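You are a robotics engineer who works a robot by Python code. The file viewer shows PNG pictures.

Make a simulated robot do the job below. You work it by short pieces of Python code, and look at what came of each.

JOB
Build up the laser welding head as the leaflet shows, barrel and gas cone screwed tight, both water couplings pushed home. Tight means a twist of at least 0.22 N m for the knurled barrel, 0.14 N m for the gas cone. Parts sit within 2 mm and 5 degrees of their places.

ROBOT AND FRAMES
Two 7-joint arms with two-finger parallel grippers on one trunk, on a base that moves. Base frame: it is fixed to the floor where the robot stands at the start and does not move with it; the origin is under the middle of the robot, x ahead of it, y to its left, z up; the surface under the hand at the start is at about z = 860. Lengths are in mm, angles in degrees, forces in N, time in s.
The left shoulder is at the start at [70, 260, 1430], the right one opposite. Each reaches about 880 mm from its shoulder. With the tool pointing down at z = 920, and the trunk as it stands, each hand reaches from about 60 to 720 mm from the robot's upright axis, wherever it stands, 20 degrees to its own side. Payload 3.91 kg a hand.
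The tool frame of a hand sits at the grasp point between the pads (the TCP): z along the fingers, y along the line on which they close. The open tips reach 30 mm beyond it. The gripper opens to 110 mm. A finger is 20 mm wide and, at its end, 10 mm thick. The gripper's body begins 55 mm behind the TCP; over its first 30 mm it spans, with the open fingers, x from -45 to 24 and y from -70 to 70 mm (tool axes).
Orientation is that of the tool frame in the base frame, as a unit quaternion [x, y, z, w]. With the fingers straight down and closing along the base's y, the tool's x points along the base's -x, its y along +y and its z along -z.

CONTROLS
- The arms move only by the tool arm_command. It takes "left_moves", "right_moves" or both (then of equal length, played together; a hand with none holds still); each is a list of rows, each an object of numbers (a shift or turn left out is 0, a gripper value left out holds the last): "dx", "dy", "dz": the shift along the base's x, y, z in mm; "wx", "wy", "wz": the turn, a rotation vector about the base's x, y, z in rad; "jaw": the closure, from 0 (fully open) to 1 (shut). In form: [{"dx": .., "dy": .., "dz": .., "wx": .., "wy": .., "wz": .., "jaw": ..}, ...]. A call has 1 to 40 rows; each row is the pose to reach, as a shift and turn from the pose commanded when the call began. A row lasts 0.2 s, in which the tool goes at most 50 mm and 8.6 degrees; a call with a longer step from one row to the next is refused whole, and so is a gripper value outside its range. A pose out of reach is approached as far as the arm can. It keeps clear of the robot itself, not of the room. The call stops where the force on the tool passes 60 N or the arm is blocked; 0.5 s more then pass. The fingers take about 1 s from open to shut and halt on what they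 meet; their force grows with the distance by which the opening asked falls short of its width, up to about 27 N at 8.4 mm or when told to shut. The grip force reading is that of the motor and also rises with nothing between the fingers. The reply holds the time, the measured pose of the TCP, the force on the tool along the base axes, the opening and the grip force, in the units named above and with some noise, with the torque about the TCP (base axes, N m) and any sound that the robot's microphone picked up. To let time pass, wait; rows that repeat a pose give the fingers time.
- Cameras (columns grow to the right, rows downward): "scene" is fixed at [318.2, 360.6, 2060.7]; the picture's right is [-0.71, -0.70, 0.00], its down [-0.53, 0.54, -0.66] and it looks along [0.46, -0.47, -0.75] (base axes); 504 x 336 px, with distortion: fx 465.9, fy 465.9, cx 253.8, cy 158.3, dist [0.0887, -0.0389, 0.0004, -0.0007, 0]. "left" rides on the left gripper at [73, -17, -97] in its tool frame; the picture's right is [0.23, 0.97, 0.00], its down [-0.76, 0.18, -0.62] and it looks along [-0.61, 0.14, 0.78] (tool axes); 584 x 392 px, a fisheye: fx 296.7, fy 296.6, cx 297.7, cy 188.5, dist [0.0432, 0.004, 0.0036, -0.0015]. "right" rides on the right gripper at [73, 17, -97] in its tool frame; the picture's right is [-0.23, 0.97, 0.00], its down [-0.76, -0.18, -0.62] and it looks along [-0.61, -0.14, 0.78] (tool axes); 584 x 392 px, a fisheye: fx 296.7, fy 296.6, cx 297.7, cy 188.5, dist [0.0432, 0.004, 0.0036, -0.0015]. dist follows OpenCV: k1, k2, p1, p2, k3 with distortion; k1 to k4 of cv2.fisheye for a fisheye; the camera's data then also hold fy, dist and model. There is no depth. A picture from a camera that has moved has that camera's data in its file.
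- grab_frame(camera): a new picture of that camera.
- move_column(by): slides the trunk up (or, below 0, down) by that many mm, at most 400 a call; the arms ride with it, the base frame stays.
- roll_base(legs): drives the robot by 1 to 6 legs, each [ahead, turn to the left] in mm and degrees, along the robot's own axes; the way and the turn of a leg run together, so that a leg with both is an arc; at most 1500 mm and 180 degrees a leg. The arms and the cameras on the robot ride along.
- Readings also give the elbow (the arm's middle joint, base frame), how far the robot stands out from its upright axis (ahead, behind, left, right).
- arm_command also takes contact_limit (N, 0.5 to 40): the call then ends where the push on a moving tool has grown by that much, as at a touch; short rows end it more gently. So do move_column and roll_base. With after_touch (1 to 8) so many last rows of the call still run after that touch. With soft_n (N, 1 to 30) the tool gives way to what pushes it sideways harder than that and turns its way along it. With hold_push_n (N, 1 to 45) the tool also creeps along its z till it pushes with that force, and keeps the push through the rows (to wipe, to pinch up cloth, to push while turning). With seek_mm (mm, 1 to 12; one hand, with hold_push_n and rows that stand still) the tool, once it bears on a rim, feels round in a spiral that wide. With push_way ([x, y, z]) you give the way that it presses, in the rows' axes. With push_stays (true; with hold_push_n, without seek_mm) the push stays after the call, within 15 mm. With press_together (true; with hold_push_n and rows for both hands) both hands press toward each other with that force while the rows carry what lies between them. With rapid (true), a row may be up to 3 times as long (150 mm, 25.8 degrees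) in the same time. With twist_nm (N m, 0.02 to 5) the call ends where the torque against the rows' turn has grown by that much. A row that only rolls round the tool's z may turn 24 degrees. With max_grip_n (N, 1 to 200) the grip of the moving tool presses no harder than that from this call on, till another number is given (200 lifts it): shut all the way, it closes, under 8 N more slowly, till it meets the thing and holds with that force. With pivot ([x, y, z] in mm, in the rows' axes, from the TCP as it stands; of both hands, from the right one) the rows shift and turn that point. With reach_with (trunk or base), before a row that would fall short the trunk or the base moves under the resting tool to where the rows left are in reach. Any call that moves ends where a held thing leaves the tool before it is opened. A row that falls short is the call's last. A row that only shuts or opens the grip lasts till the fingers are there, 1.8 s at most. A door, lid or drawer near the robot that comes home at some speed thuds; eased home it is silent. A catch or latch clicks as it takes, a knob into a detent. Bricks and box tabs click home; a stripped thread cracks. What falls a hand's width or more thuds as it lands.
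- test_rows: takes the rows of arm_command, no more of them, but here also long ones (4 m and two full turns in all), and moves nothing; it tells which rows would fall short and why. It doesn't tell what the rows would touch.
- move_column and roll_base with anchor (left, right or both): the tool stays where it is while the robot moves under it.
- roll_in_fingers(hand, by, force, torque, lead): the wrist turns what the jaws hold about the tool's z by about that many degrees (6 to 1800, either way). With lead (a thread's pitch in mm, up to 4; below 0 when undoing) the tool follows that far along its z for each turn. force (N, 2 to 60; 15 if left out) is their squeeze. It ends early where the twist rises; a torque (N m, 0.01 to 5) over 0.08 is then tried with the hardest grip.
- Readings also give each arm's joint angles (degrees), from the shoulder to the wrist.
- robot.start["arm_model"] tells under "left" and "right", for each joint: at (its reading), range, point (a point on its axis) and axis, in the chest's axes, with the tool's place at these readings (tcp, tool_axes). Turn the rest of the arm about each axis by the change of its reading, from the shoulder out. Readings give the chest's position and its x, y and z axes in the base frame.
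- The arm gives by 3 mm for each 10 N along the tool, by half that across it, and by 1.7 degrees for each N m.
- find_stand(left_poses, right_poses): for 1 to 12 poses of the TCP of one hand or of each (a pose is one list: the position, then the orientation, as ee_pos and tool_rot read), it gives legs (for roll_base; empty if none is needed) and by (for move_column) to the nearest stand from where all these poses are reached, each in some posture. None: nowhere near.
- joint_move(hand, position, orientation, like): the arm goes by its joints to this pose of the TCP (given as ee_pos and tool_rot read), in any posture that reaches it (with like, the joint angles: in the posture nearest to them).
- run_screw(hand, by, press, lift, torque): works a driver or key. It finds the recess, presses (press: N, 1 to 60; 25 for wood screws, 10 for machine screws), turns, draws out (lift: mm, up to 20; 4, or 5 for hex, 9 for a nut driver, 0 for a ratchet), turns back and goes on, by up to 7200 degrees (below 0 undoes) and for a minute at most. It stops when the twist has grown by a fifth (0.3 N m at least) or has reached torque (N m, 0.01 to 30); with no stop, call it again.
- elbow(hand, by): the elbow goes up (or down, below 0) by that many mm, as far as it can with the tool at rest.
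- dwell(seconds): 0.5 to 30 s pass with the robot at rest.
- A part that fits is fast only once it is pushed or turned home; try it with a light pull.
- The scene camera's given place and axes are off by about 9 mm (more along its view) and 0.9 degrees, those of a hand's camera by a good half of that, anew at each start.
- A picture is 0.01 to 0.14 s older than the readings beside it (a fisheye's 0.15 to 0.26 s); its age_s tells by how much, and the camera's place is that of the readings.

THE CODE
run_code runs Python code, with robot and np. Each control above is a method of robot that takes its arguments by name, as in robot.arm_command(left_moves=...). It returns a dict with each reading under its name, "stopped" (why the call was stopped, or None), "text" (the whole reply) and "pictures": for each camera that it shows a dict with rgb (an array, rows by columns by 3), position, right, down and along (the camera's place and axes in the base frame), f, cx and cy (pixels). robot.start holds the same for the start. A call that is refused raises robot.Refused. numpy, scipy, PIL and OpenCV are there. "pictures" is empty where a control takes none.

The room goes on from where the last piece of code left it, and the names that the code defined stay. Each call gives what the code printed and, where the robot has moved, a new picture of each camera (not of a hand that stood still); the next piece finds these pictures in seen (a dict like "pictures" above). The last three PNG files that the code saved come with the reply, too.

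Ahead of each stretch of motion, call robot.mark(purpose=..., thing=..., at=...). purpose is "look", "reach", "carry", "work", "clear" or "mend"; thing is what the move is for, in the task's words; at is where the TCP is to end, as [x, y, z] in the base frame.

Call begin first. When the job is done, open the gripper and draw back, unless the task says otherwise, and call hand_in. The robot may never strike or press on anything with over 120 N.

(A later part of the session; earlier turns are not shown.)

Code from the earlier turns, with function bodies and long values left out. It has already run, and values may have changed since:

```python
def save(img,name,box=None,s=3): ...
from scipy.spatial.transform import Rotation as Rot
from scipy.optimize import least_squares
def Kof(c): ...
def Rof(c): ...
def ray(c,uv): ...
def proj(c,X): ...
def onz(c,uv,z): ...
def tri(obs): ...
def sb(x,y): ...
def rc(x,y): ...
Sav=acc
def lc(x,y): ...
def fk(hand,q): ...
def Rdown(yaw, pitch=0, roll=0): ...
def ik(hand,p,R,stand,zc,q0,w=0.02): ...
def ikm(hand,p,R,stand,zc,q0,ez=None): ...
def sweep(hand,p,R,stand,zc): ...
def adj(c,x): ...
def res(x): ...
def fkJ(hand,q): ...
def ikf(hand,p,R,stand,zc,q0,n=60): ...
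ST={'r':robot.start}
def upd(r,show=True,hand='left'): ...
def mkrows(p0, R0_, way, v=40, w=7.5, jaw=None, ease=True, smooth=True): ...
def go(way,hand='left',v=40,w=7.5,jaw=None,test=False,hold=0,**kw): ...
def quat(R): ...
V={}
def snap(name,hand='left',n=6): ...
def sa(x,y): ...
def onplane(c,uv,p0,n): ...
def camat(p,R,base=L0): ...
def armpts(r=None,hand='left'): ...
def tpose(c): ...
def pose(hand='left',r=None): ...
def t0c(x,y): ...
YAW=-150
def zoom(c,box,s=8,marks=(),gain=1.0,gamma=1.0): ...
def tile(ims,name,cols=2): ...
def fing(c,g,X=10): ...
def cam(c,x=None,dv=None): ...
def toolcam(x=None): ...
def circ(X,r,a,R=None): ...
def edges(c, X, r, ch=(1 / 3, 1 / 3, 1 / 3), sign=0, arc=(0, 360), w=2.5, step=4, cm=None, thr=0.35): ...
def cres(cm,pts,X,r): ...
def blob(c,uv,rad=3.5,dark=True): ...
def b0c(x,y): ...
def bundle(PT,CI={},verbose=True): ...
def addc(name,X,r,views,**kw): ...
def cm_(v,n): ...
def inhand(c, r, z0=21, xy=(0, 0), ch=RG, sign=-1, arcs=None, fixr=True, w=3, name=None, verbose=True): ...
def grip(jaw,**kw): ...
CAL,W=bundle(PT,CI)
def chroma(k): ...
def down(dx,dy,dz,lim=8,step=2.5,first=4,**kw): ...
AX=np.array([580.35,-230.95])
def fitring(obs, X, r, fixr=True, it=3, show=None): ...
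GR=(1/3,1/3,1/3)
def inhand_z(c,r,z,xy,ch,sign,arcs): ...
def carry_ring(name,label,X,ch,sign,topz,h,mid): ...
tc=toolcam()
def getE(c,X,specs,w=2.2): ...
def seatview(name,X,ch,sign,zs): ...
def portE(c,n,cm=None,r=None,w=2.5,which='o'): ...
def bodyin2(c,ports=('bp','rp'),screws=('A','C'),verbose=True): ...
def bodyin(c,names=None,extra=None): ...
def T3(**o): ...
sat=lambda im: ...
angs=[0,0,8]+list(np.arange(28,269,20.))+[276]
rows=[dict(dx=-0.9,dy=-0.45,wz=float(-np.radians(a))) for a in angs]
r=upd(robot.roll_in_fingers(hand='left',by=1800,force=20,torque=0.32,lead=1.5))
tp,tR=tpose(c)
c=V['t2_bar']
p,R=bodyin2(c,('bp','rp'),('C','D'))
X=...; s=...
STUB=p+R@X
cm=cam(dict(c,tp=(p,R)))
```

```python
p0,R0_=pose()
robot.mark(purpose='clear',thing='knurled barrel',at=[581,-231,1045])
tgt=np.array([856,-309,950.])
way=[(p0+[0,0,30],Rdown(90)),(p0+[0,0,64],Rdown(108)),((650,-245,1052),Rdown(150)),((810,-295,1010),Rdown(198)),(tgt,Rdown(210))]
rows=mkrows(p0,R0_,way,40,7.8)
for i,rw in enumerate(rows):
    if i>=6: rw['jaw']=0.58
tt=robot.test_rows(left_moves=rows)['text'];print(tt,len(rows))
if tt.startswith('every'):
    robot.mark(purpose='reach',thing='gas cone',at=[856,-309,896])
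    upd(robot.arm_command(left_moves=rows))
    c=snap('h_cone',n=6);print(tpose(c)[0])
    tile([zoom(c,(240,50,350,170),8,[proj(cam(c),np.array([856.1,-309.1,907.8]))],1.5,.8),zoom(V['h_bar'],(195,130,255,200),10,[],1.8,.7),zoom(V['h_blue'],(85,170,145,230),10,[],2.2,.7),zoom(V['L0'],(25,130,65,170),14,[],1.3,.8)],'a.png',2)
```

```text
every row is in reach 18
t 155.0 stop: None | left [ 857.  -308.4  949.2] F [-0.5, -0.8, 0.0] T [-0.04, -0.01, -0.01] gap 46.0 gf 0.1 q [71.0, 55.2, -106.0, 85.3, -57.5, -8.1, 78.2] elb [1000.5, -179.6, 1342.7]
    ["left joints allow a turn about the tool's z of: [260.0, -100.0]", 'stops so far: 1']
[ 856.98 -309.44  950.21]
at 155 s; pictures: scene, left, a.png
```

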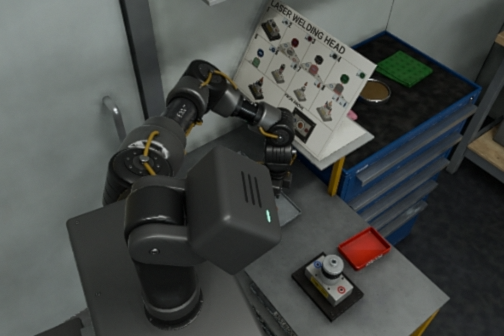

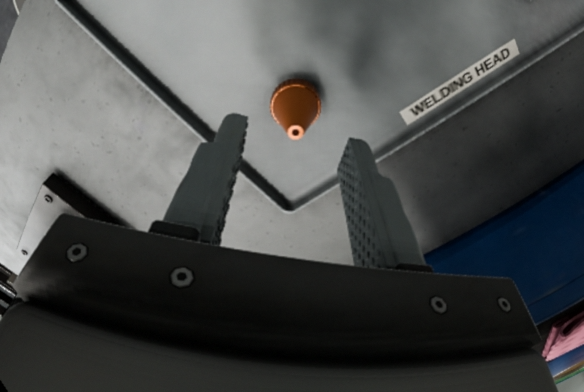

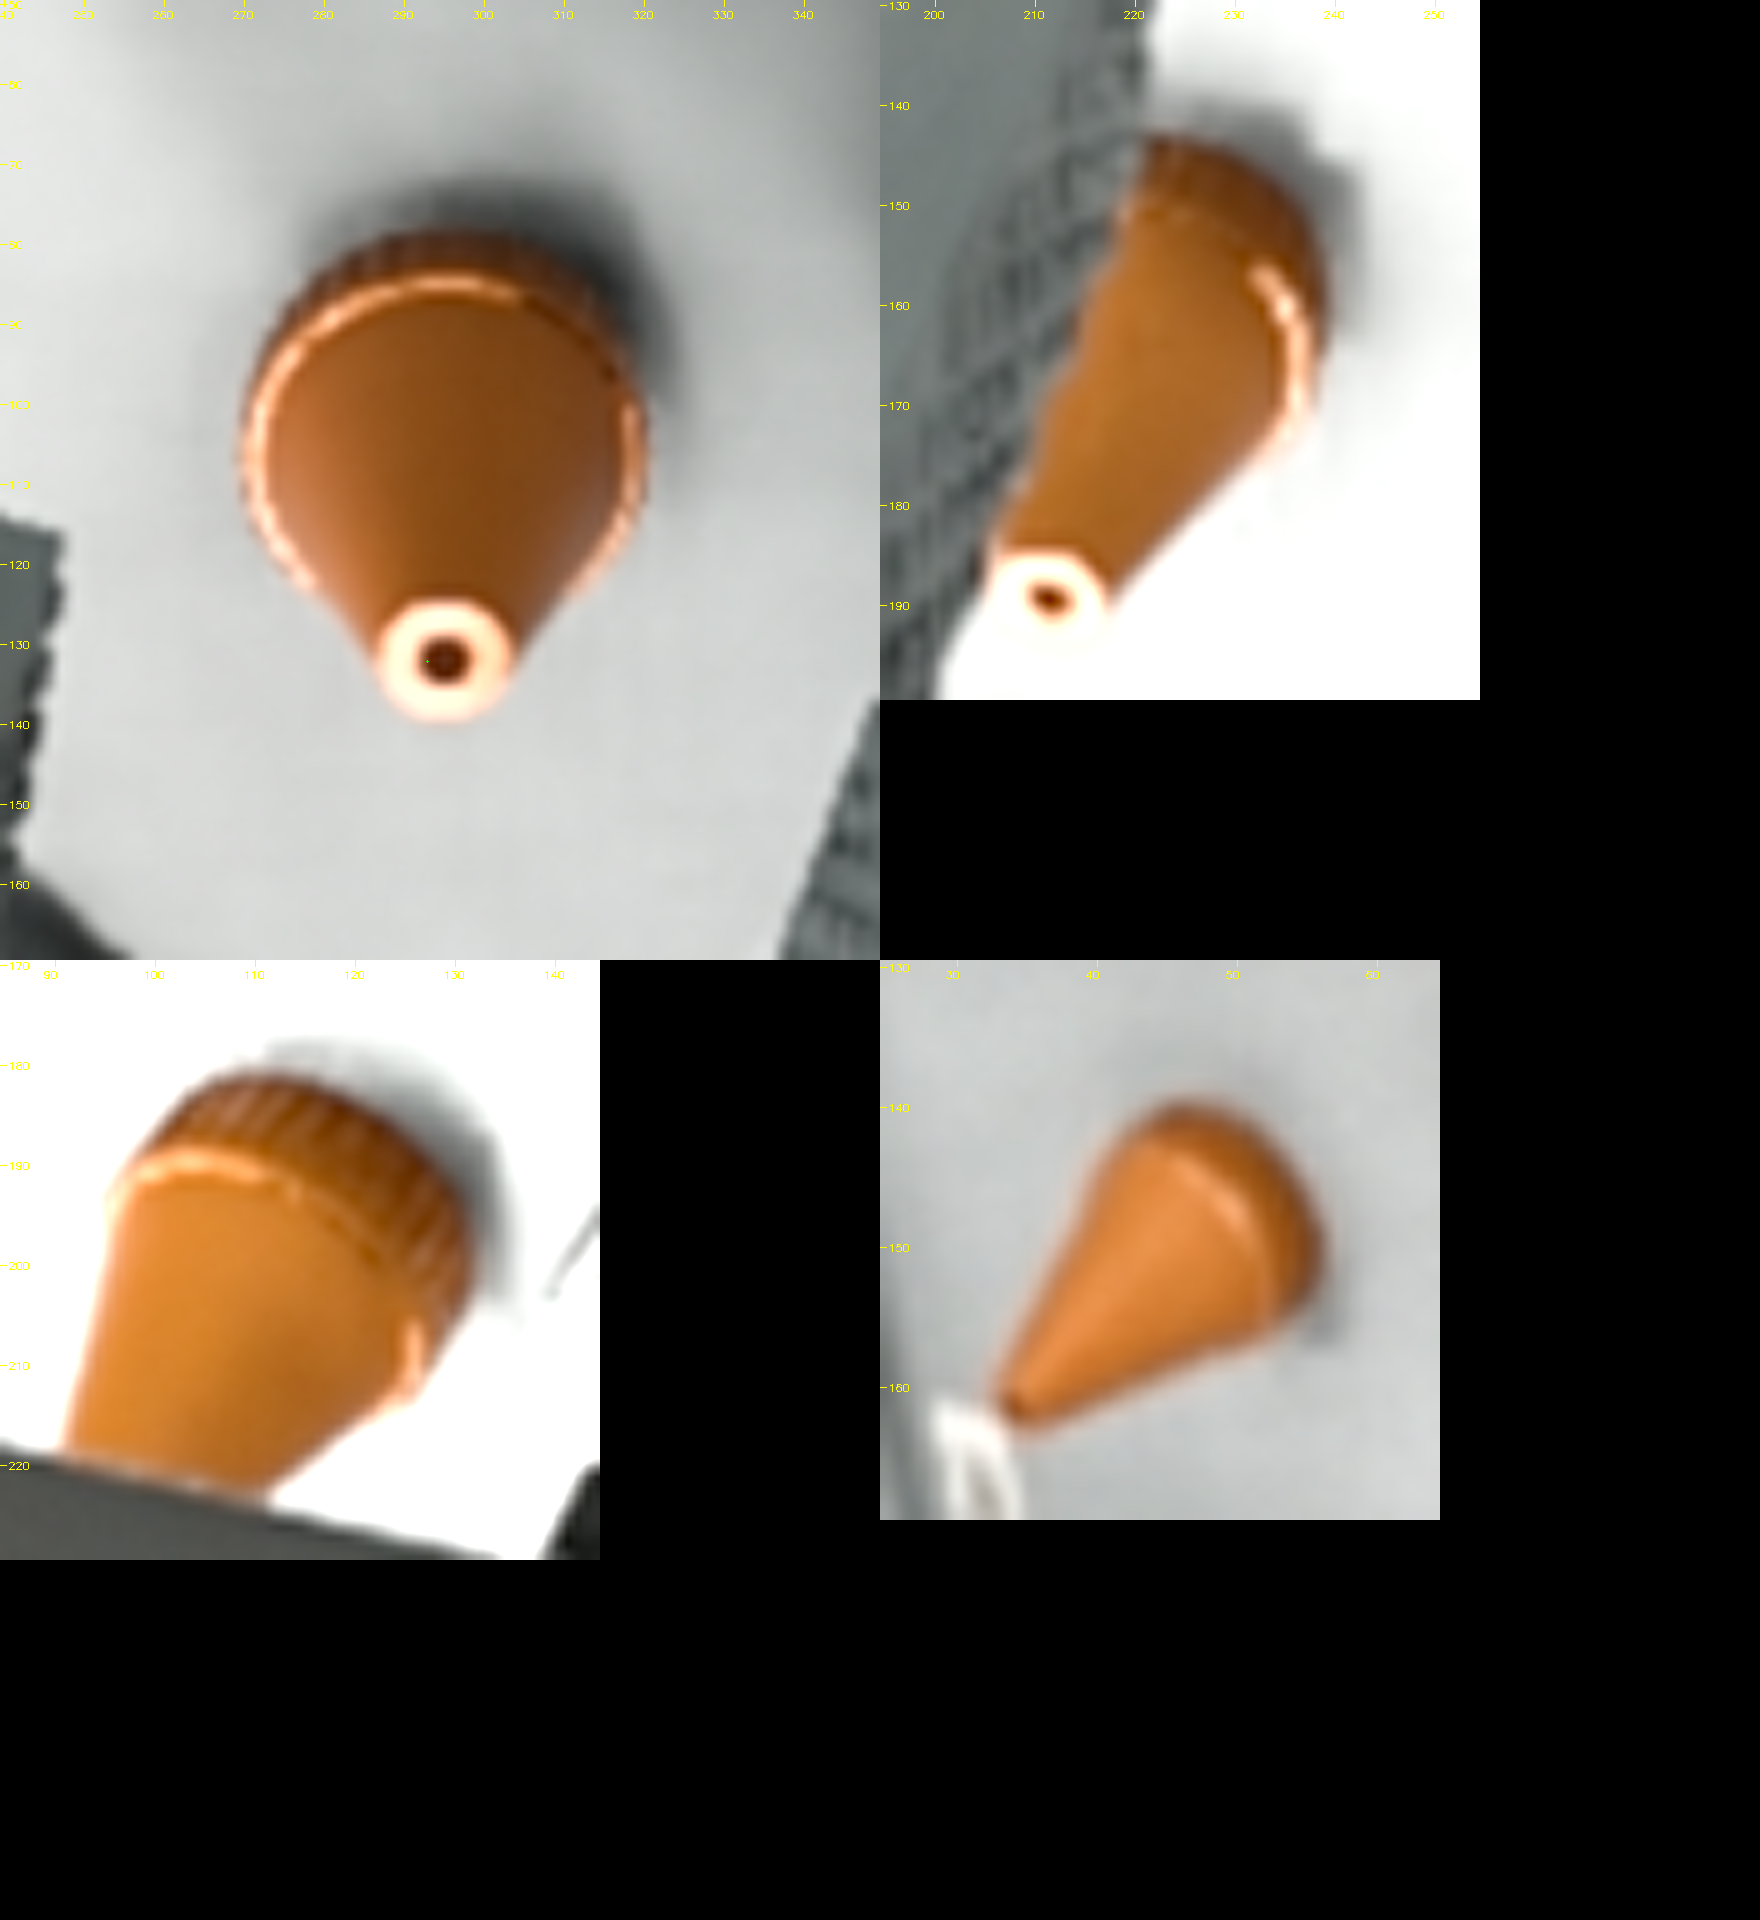

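```python
OC=lambda im:im[...,0]-im[...,2]
c=V['h_cone'];cm=cam(c)
tip=onz(cm,(295.1,131.9),908);print('tip',tip)
ax=tip[:2]
e1=edges(c,np.r_[ax,863],15,OC,-1,(-30,90),3,4)
e2=np.vstack([edges(c,np.r_[ax,875],15,OC,-1,(115,150),3,3),edges(c,np.r_[ax,875],15,OC,-1,(-95,-60),3,3)])
for z in (873,875,877):
    s=least_squares(lambda x:np.r_[cres(cm,e1,np.r_[x[:2],863],x[2]),cres(cm,e2,np.r_[x[:2],z],x[2])],[*ax,15],loss='soft_l1',f_scale=.3);print(z,s.x,s.fun.std())
b=s.x
for v,u0,u1 in (('h_cone',(295.5,78),(295.5,84.3)),('h_blue',(122,184),(115.5,192.5)),('h_bar',(232,146),(228,153))):
    k=cam(V[v]);q=onz(k,u0,863);d=ray(k,u1);t=np.linalg.norm((q-k['position'])[:2])/np.linalg.norm(d[:2]);print(v,q,'band top z',(k['position']+t*d)[2])
```

```text
tip [ 857.05 -309.74  908.  ]
873 [ 856.12 -310.57   15.38] 0.33784822879505777
875 [ 856.33 -310.24   15.08] 0.30365962642961813
877 [ 856.55 -309.93   14.79] 0.35425684037867516
h_cone [ 867.71 -300.14  863.  ] band top z 875.5070209780137
h_blue [ 867.85 -302.91  863.  ] band top z 874.2122762119175
h_bar [ 871.06 -308.2   863.  ] band top z 874.8223040680982
at 155 s; pictures: none, as the robot has not moved
```

```python
Rw=Rdown(YAW)
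go([((856.5,-310.1,896.8),Rw)],v=22)
c=snap('g_cone',n=6);tp,tR=tpose(c);print(tp)
def conefit(c,X,free=True):
    # X: centre of the foot in the tool frame; tip 45 above
    X=np.array(X,float)
    for it in range(3):
        e1=edges(c,X,15.05,OC,-1,(-55,55),3 if it==0 else 2,4,cm=tc)
        u=blob(c,proj(tc,X-[0,0,45]),5.0)
        s=least_squares(lambda x:np.r_[cres(tc,e1,x,15.05)*np.sqrt(4/len(e1)),proj(tc,x-[0,0,45])-u],X,loss='soft_l1',f_scale=.3);X=s.x
    print('cone foot in tool',X,s.fun.std(),u);return X,e1,u
X0=tR.T@(np.array([856.5,-310.1,863])-tp);print(X0)
tile([zoom(c,(230,90,370,230),7,[proj(tc,circ(X0,15.05,np.arange(-80,80,5.))),proj(tc,circ(X0-[0,0,12],15.05,np.arange(-100,100,5.))),proj(tc,X0-[0,0,45])],1.5,.8)],'a.png',1)
```

```text
t 156.6 stop: None | left [ 857.5 -310.3  895.6] F [1.0, 0.3, -0.8] T [-0.03, -0.03, -0.03] gap 46.0 gf 0.1 q [66.1, 51.0, -108.9, 77.0, -50.2, -6.6, 75.1] elb [981.4, -181.5, 1312.5]
    ["left joints allow a turn about the tool's z of: [260.0, -110.0]", 'stops so far: 1']
[ 855.81 -309.73  896.6 ]
[ 0.46  0.67 33.6 ]
at 157 s; pictures: scene, left, a.png
```

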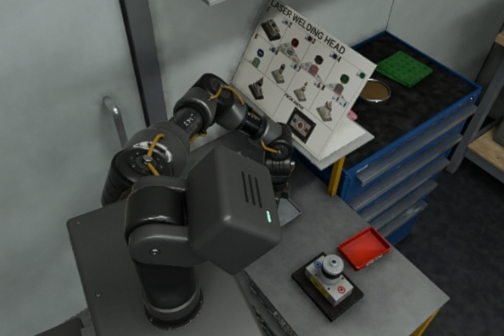

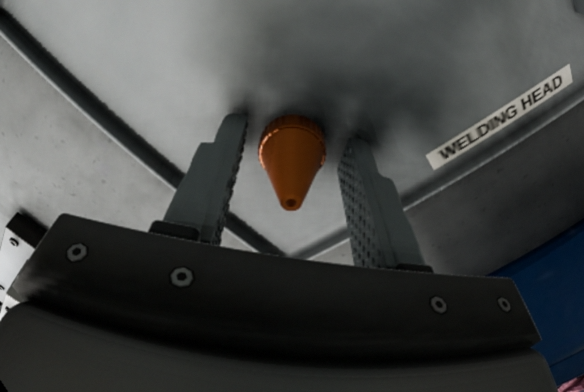

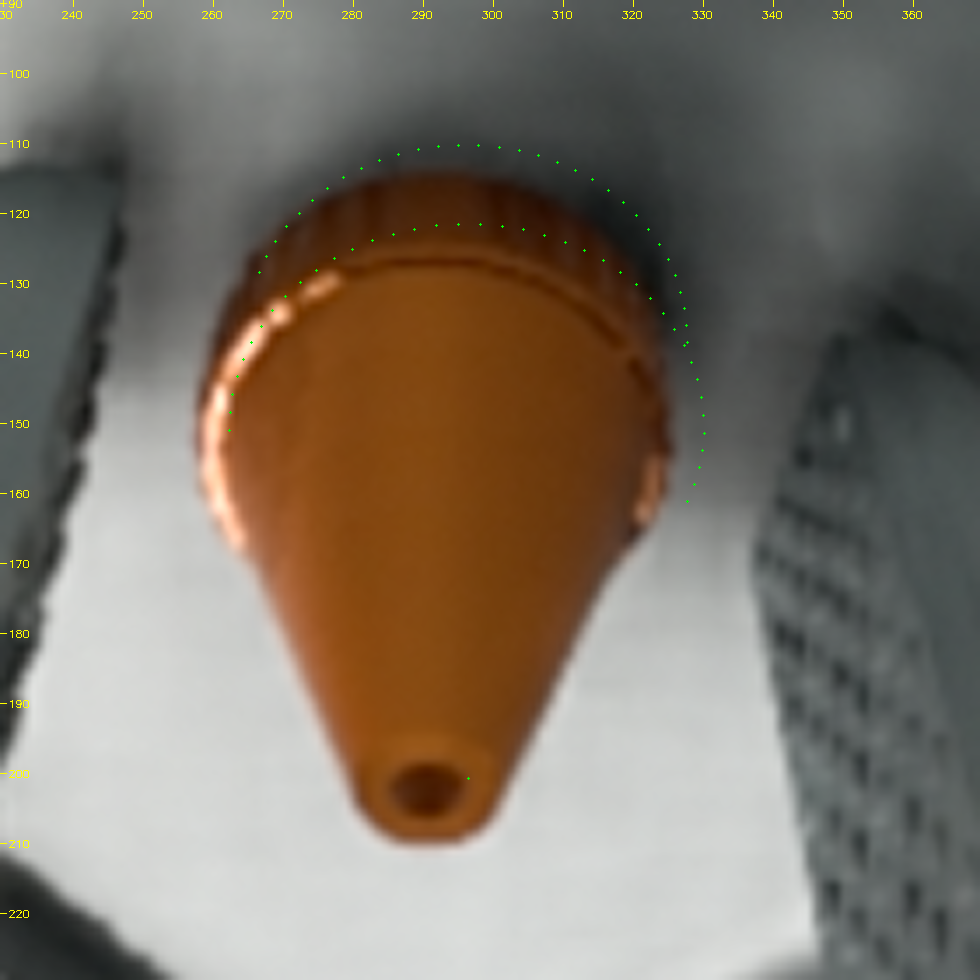

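```python
def conefit(c,X,H=45,tipuv=None):
    X=np.array(X,float)
    for it in range(3):
        e1=edges(c,X,15.05,OC,-1,(-55,55),3 if it==0 else 2,4,cm=tc)
        e2=np.vstack([edges(c,X-[0,0,12],15.05,OC,-1,a,3 if it==0 else 2,3,cm=tc) for a in ((75,110),(-110,-85))])
        u=blob(c,proj(tc,X-[0,0,H]) if tipuv is None else tipuv,6.0)
        s=least_squares(lambda x:np.r_[cres(tc,e1,x[:3],15.05)*np.sqrt(4/len(e1)),cres(tc,e2,x[:3]-[0,0,12],15.05)*np.sqrt(4/len(e2)),proj(tc,x[:3]-[0,0,x[3]])-u,(x[3]-45)/1.5],np.r_[X,H],loss='soft_l1',f_scale=.3);X=s.x[:3];H=s.x[3]
    print('cone foot in tool',X,'H',H.round(1),s.fun.std().round(2),u);return X,np.vstack([e1,e2,u])
Xc,pts=conefit(V['g_cone'],(-1.6,-1.4,34),tipuv=(290.8,202.3))
d=Rw@np.array([Xc[0],Xc[1],0]);print(d)
```

```text
cone foot in tool [-2.44 -0.84 35.01] H 44.5 0.11 [290.69 202.4 ]
[-2.54 -0.49  0.  ]
at 157 s; pictures: none, as the robot has not moved
```

```python
d=Rw@np.array([-2.2,-0.85,0]);mv=dict(dx=float(d[0]),dy=float(d[1]),dz=-1.3)
r=upd(robot.arm_command(left_moves=[mv,mv,dict(mv,jaw=1.0)]))
c=snap('c_cone',n=6)
Xc,pts=conefit(c,(-0.3,0,33.7),H=44.5)
tile([zoom(c,(230,90,370,230),7,[pts],1.5,.8)],'a.png',1)
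```

```text
t 158.1 stop: None | left [ 853.5 -310.9  896.1] F [0.2, -0.9, 0.0] T [0.06, 0.02, -0.02] gap 28.6 gf 26.7 q [66.1, 50.4, -108.7, 76.7, -50.4, -6.5, 75.3] elb [977.1, -181.0, 1311.6]
    ["left joints allow a turn about the tool's z of: [260.0, -110.0]", 'stops so far: 1']
cone foot in tool [ 1.45  0.4  34.84] H 44.5 0.1 [296.27 195.31]
at 158 s; pictures: scene, left, a.png
```

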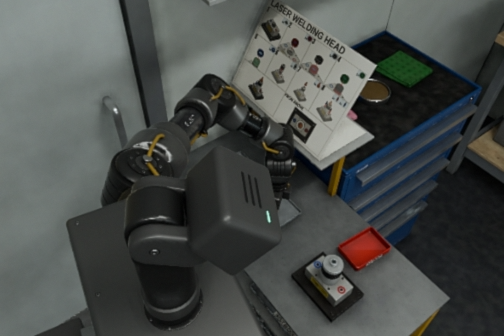

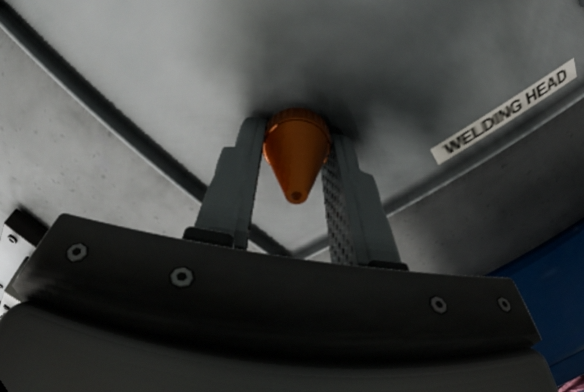

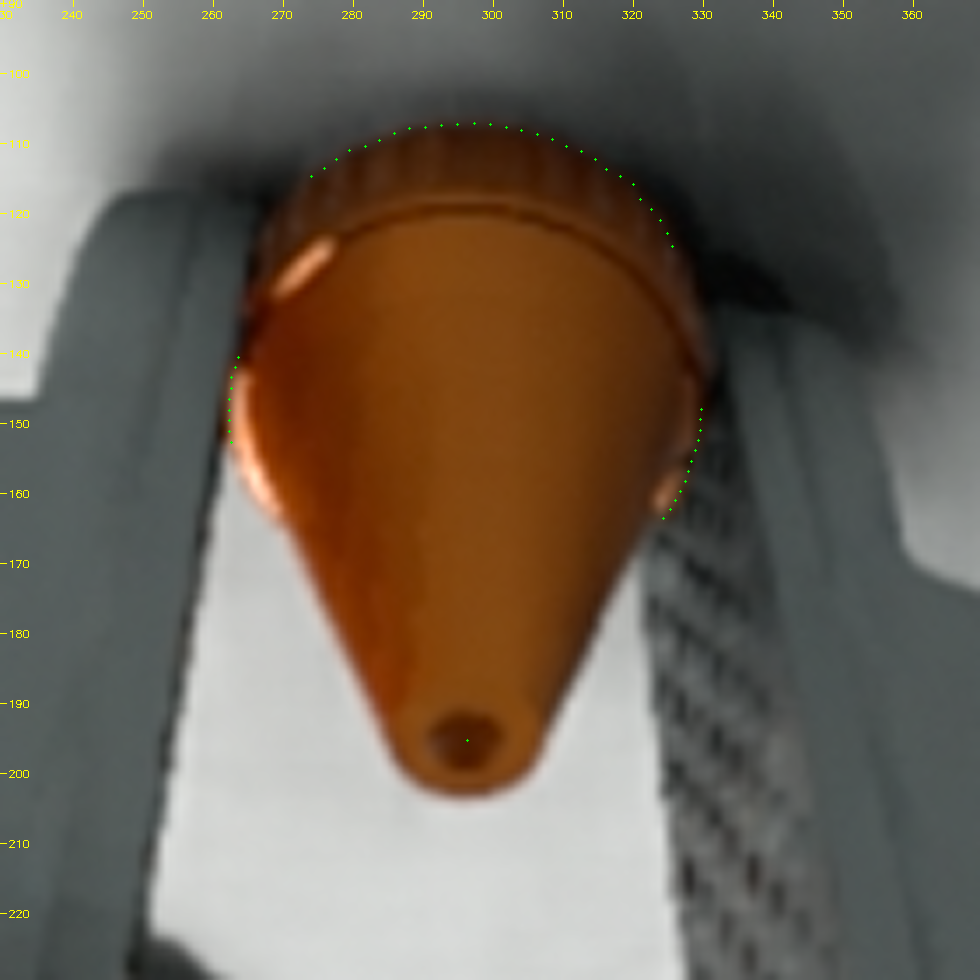

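```python
p0,_=pose();tgt=np.r_[AX,1007]-Rw@Xc
robot.mark(purpose='carry',thing='gas cone',at=[float(tgt[0]),float(tgt[1]),1028])
go([(p0+[0,0,40],Rw),(p0+[-30,18,115],Rw),((745,-262,1052),Rw),((tgt[0]+70,tgt[1]-6,tgt[2]+14),Rw),((tgt[0]+18,tgt[1],tgt[2]+8),Rw),(tgt,Rw)],v=32)
c=snap('p_cone',n=8)
Xc,pts=conefit(c,Xc,H=44.5)
p,R=bodyin2(c,('bp',),('A','B','C'));print(p,'foot',p+R@Xc)
cm=cam(dict(c,tp=(p,R)))
tile([zoom(c,(210,10,390,220),6,[pts,proj(cm,circ(np.r_[AX,988],24.86,np.arange(0,360,4.))),proj(cm,circ(np.r_[AX,988],9.5,np.arange(-60,120,8.))),proj(cm,np.array([W[n] for n in('rp','bp','A','B','C','D')]))],1.2,.9)],'a.png',1)
```

```text
t 161.4 stop: None | left [ 577.8 -231.3 1040.8] F [-0.6, 0.8, -0.5] T [0.0, -0.02, 0.0] gap 28.6 gf 26.8 q [85.3, 23.3, -107.9, 101.7, -71.4, -8.2, 126.6] elb [798.1, -247.9, 1387.6]
    ["left joints allow a turn about the tool's z of: [310.0, -40.0]", 'stops so far: 1']
cone foot in tool [ 0.84  0.73 36.4 ] H 45.4 0.37 [296.31 195.66]
view shift [0.49 0.43 0.17 0.01 0.   0.04] [('bp', 72, 0.16), ('bp', 72, -0.01), ('A', 36, 0.12), ('B', 36, 0.14), ('C', 31, 0.01)]
[ 577.35 -229.72 1041.9 ] foot [ 578.37 -229.87 1005.5 ]
at 161 s; pictures: scene, left, a.png
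```

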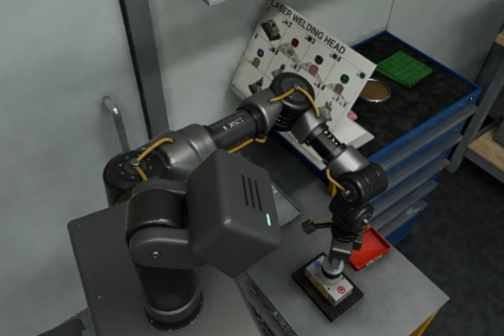

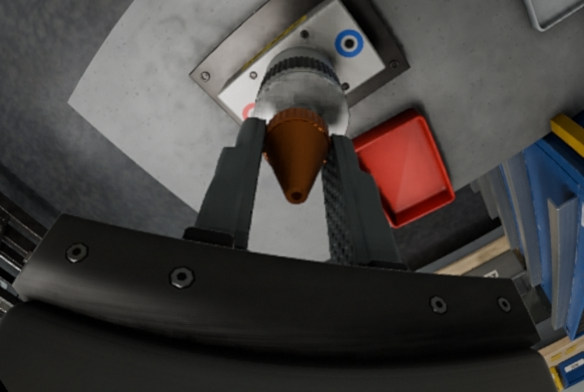

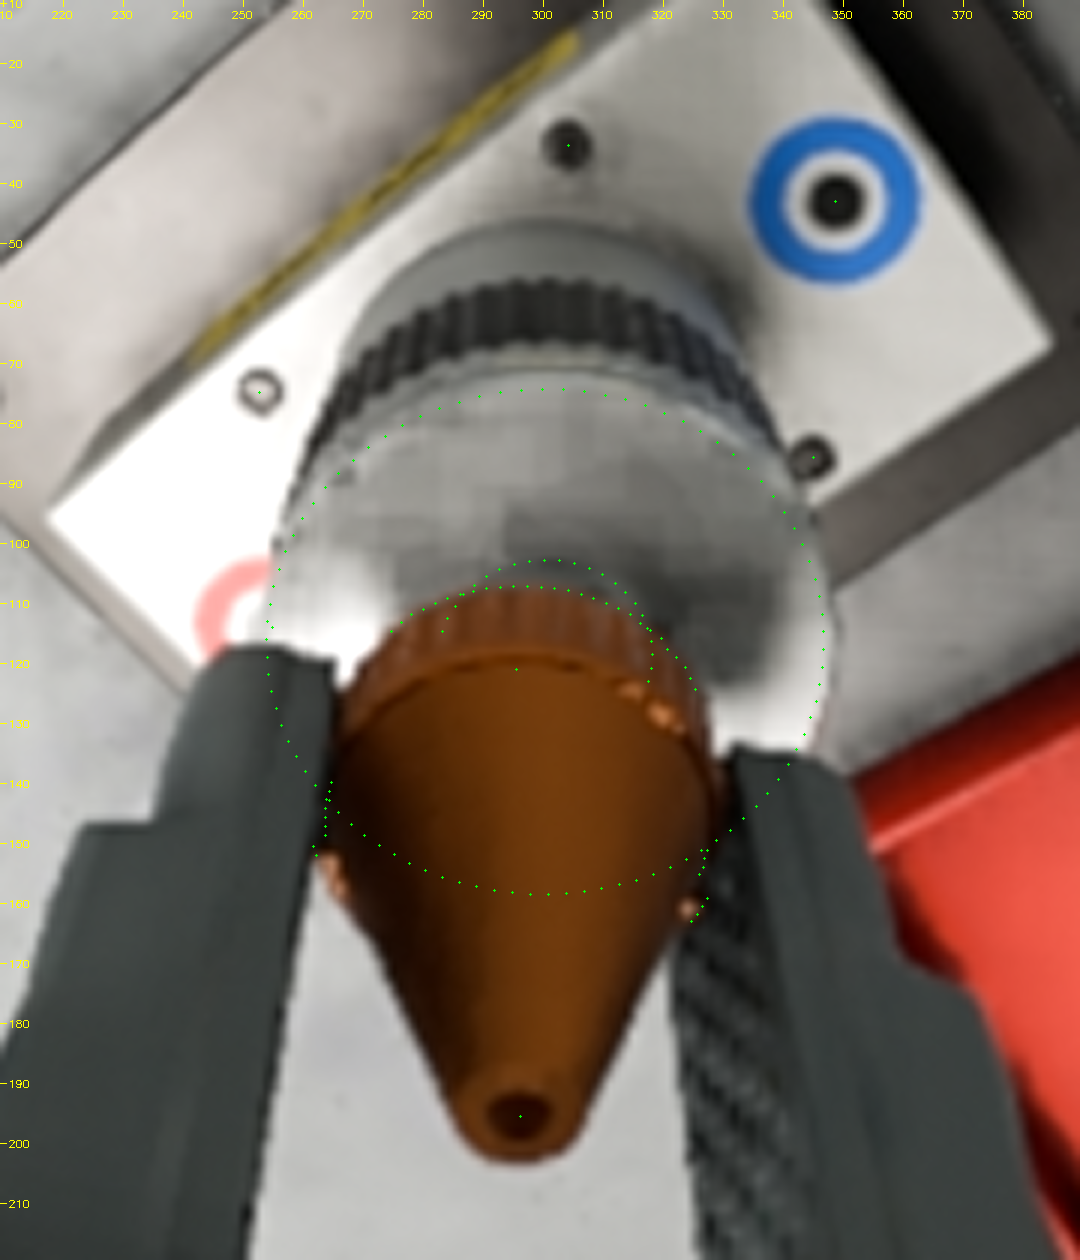

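```python
Xc=np.array([1.45,0.4,34.85])
z0=ST['r']['left_ee_pos'][2]
r=down(1.5,-1.7,20,lim=5,step=2,first=2.5);print('went',z0-r['left_ee_pos'][2])
c=snap('s_cone',n=6);p,R=bodyin2(c,('bp',),('A','B'));X_,pts=conefit(c,Xc,H=44.5);print(p,'foot',p+R@Xc)
cm=cam(dict(c,tp=(p,R)))
tile([zoom(c,(220,40,380,220),6,[pts,proj(cm,circ(np.r_[AX,988],24.86,np.arange(-80,140,4.))),proj(cm,circ(np.r_[AX,988],15.05,np.arange(-60,120,8.)))],1.2,.9)],'a.png',1)
```

```text
t 164.1 stop: stopped in row 10 (left hand): the force on the tool changed by as much as was asked; the commanded pose now lies on the row's line, as far along as the tool got | left [ 579.8 -232.3 1023.9] F [-0.2, 0.3, 0.2] T [-0.02, 0.04, 0.0] gap 28.5 gf 27.3 q [83.8, 23.0, -109.6, 99.6, -69.1, -9.2, 124.7] elb [794.2, -244.8, 1377.9]
    ["left joints allow a turn about the tool's z of: [310.0, -50.0]", 'stops so far: 1', "stopped in row 10 (left hand): the force on the tool changed by as much as was asked; the commanded pose now lies on the row's line, as far along as the tool got"]
went 16.899999999999977
view shift [ 0.24  1.58 -0.68  0.02  0.01  0.09] [('bp', 72, 0.1), ('bp', 72, -0.04), ('A', 36, 0.33), ('B', 36, 0.07)]
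cone foot in tool [-0.8   0.84 40.1 ] H 47.0 0.34 [296.1  195.58]
[ 578.31 -231.99 1024.7 ] foot [ 579.77 -231.6   989.85]
at 164 s; pictures: scene, left, a.png
```

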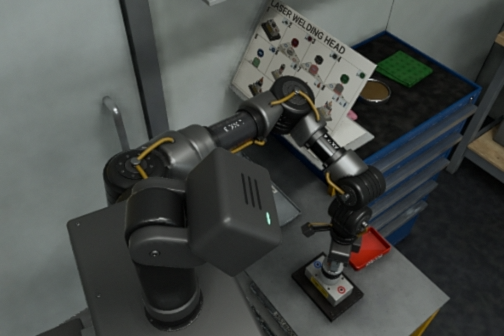

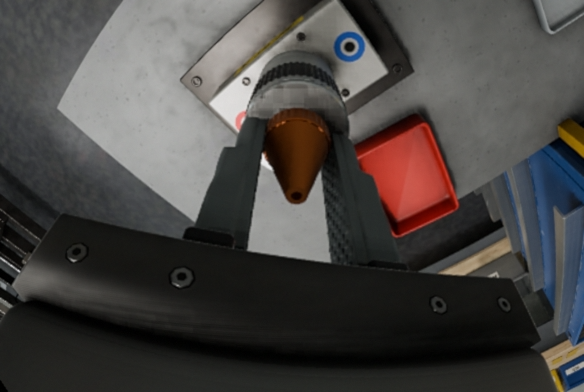

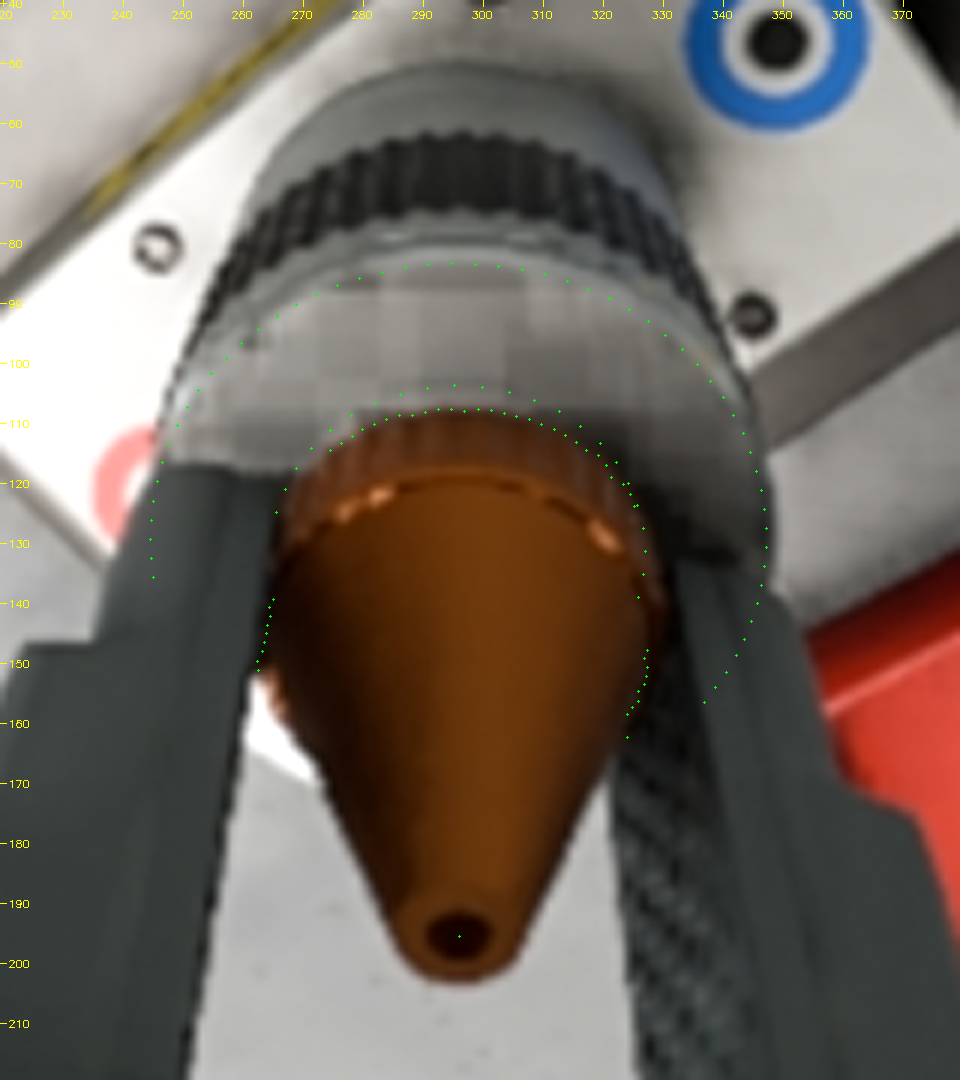

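```python
robot.mark(purpose='work',thing='gas cone',at=[580.4,-231,1022])
o=(Rw@np.array([1.45,0.4,0]))
angs=[0,0,8]+list(np.arange(26,261,18.))+[270]
rows=[]
for a in angs:
    d=np.array([0.4,0.5,0])+o-Rot.from_euler('z',-a,degrees=True).apply(o)
    rows.append(dict(dx=float(d[0]),dy=float(d[1]),wz=float(-np.radians(a))))
r=upd(robot.arm_command(left_moves=rows,hold_push_n=4,twist_nm=0.15))
c=snap('t1_cone',n=6);tp,tR=tpose(c);print(tp,np.degrees(np.arctan2(-tR[1,0],-tR[0,0])))
cm=cam(c)
tile([zoom(c,(190,0,410,220),5,[proj(cm,np.array([W[n] for n in('rp','bp','A','B','C','D')]))],1.2,.9)],'a.png',1)
```

```text
t 168.2 stop: None | left [ 582.7 -233.6 1023.9] F [2.7, -2.9, 3.5] T [-0.04, 0.07, 0.05] gap 28.2 gf 26.8 q [98.2, 14.5, -137.0, 102.5, -44.7, -0.9, -136.6] elb [744.8, -243.6, 1457.8]
    ["left joints allow a turn about the tool's z of: [40.0, -320.0]", 'stops so far: 1']
[ 582.07 -233.53 1024.22] -59.72781665215375
at 168 s; pictures: scene, left, a.png
```

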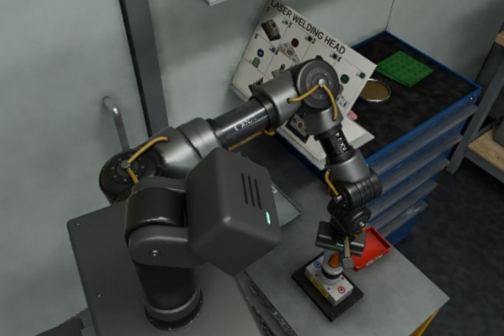

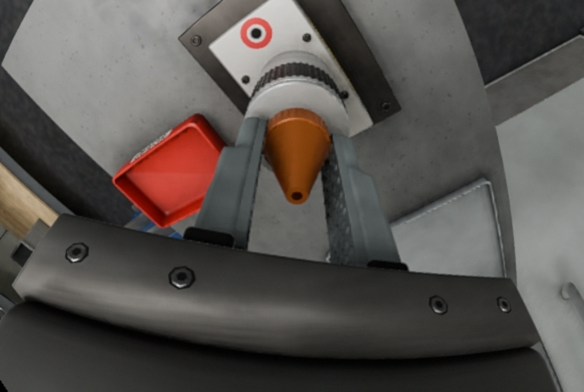

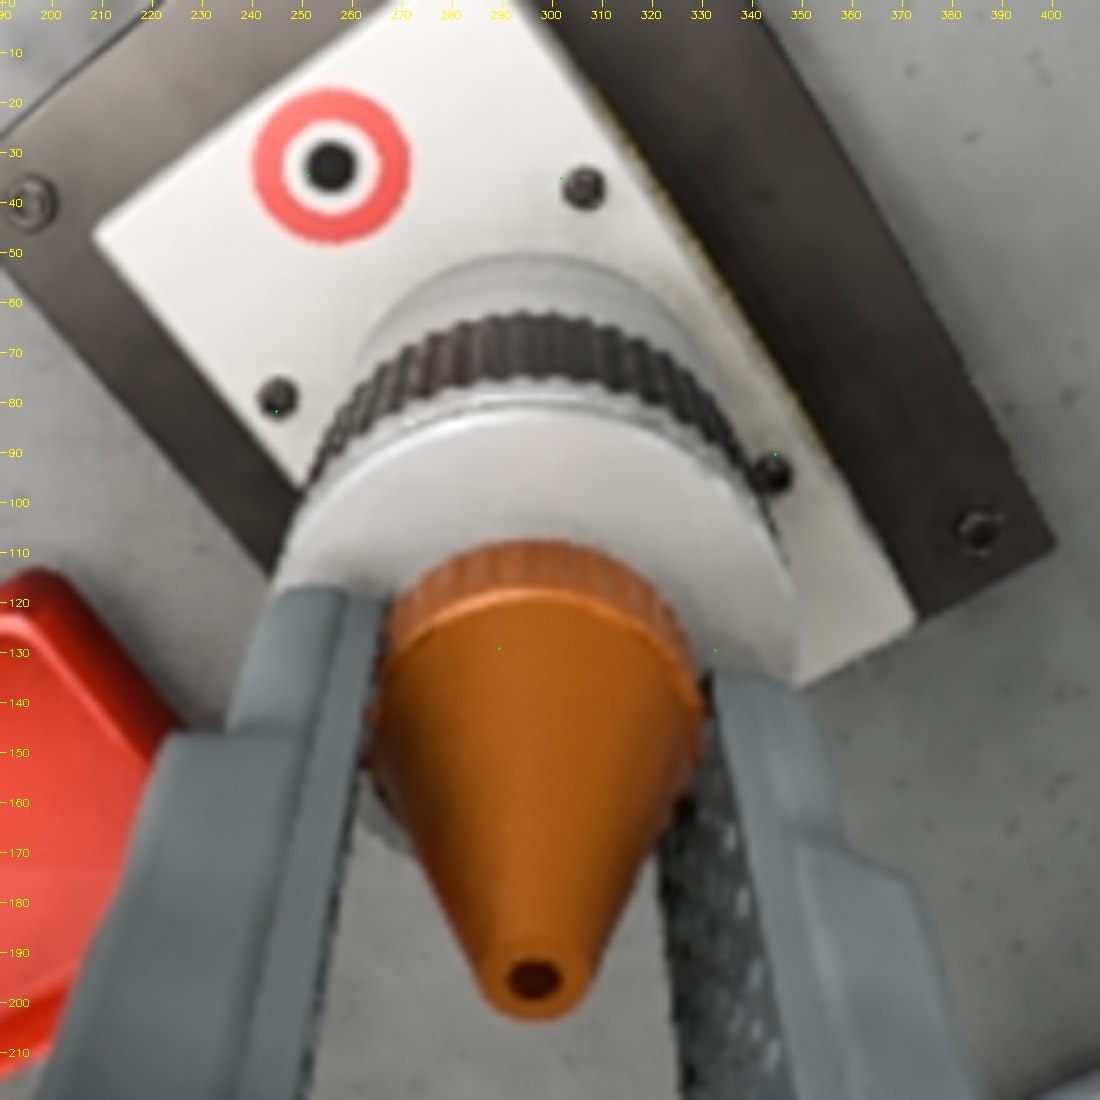

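```python
c=V['t1_cone'];cm=cam(c)
ob={'rp':blob(c,(255.8,33),6.5),'B':blob(c,(306.3,37.2),5.5),'D':blob(c,(245.3,79.2),5.2),'A':(344.2,94.2),'k3':(208,46.3),'k1':(373.2,123.8),'p1':(385.7,105.8)}
def bodyT(x,X): return Rot.from_euler('z',x[2],degrees=True).apply(X-np.r_[AX,0])+np.r_[AX+x[:2],0]
s=least_squares(lambda x:np.ravel([proj(cm,bodyT(x,W[n][:3]))-u for n,u in ob.items()]),np.zeros(3));print('body shift, turn',s.x,s.fun.round(1))
acc=np.mean([robot.grab_frame(camera='scene')['pictures']['scene']['rgb'].astype(float) for i in range(10)],0)
tile([zoom({'img':Sav},(280,215,400,330),7,[],1.6,.8),zoom({'img':acc},(280,215,400,330),7,[],1.6,.8),zoom(c,(380,150,540,290),5,[proj(cm,np.array([[786.9,-365.1,869.3]]))])],'a.png',2)
print(r['text'])
```

```text
body shift, turn [ 0.67 -0.31 -4.21] [-0.2 -0.5 -0.5 -0.7  0.1 -0.3 -0.1  0.5  1.3  0.9  0.1  0.2 -0.7 -0.3]
time: 168.2
left_ee_pos: [582.7, -233.6, 1023.9]
left_tool_rot: [0.499, 0.867, 0.001, 0.002]
left_contact_force: [2.7, -2.9, 3.5]
left_torque: [-0.04, 0.07, 0.05]
left_finger_gap: 28.2
left_finger_force: 26.8
left_joint angles: [98.2, 14.5, -137.0, 102.5, -44.7, -0.9, -136.6]
left_elbow: [744.8, -243.6, 1457.8]
right_ee_pos: [52.5, -68.2, 1166.1]
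right_tool_rot: [0.815, 0.58, 0.001, 0.001]
right_contact_force: [0.0, 0.0, 0.6]
right_torque: [0.01, -0.04, -0.03]
right_finger_gap: 110.3
right_finger_force: 0.1
right_joint angles: [98.2, 51.7, -101.8, 103.7, -83.5, 3.7, 141.8]
right_elbow: [-40.8, 148.0, 1458.1]
left joints allow a turn about the tool's z of: [40.0, -320.0]
trunk travel left (down, up): [-937.0, 3.0]
robot x, y, heading: [574.3, 280.6, -109.0]
stands out: [553.0, 284.0, 408.0, 613.0]
chest position: [572.7, 282.3, 1427.2]
chest axes: [[-0.3255, -0.9455, -0.0001], [0.9455, -0.3255, -0.0002], [0.0001, -0.0001, 1.0]]
stops so far: 1
at 168 s; pictures: a.png
```

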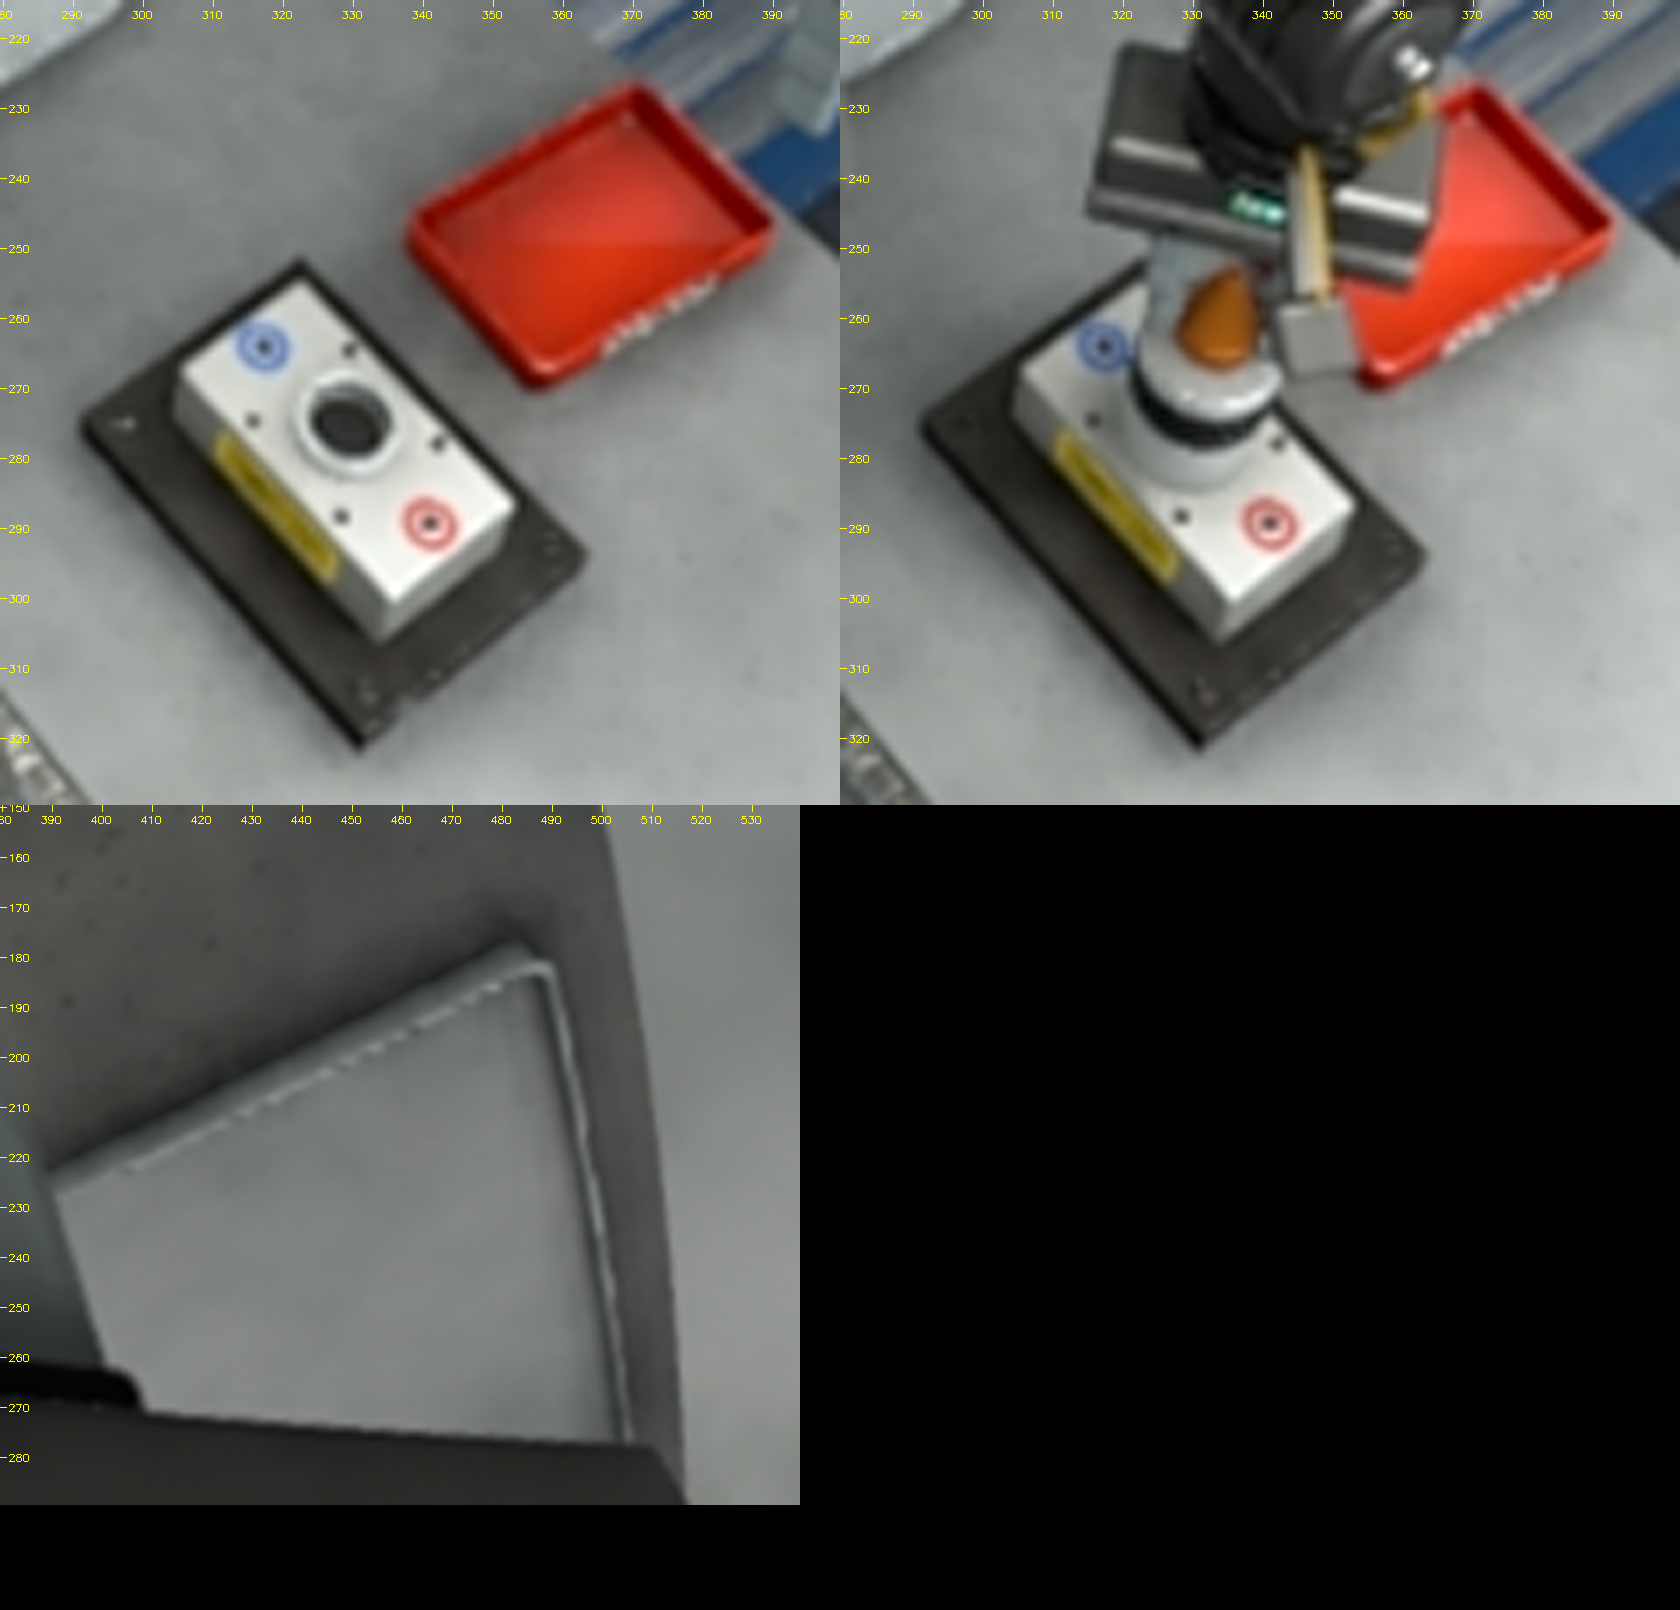

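```python
J=0.63
rows=[dict(dz=0.6,jaw=J),dict(dx=-.2,dy=.7,dz=0.6,jaw=J)]
for a in [10]+list(np.arange(33,196,23.))+[208,212,212]: rows.append(dict(dx=-.4,dy=1.4,dz=0.6,wz=float(np.radians(a)),jaw=J))
r=upd(robot.arm_command(left_moves=rows))
c=snap('t2_cone',n=6);tp,tR=tpose(c);print(tp,np.degrees(np.arctan2(-tR[1,0],-tR[0,0])))
X_,pts=conefit(c,(0,0,35),H=44.5)
p,R=bodyin2(c,('bp',),('C',));print(p,'foot',p+R@X_)
cm=cam(dict(c,tp=(p,R)))
tile([zoom(c,(190,0,410,220),5,[pts,proj(cm,np.array([W[n] for n in('rp','bp','A','B','C','D')]))],1.2,.9)],'a.png',1)
```

```text
t 171.8 stop: None | left [ 580.7 -230.1 1023.5] F [0.0, -0.3, -0.7] T [-0.02, 0.0, -0.02] gap 40.5 gf 0.0 q [81.9, 23.7, -106.8, 99.7, -71.5, -10.9, 66.7] elb [798.4, -244.9, 1369.6]
    ["left joints allow a turn about the tool's z of: [250.0, -110.0]", 'stops so far: 1']
[ 580.14 -231.22 1025.06] 152.3632606305256
cone foot in tool [-2.24 -0.55 35.  ] H 44.8 0.12 [292.09 202.72]
view shift [ 0.83 -1.29 -1.85 -0.   -0.   -2.75] [('bp', 72, 0.08), ('bp', 72, 0.06), ('C', 36, 0.12)]
[ 580.97 -232.51 1023.2 ] foot [ 579.31 -230.99  988.2 ]
at 172 s; pictures: scene, left, a.png
```

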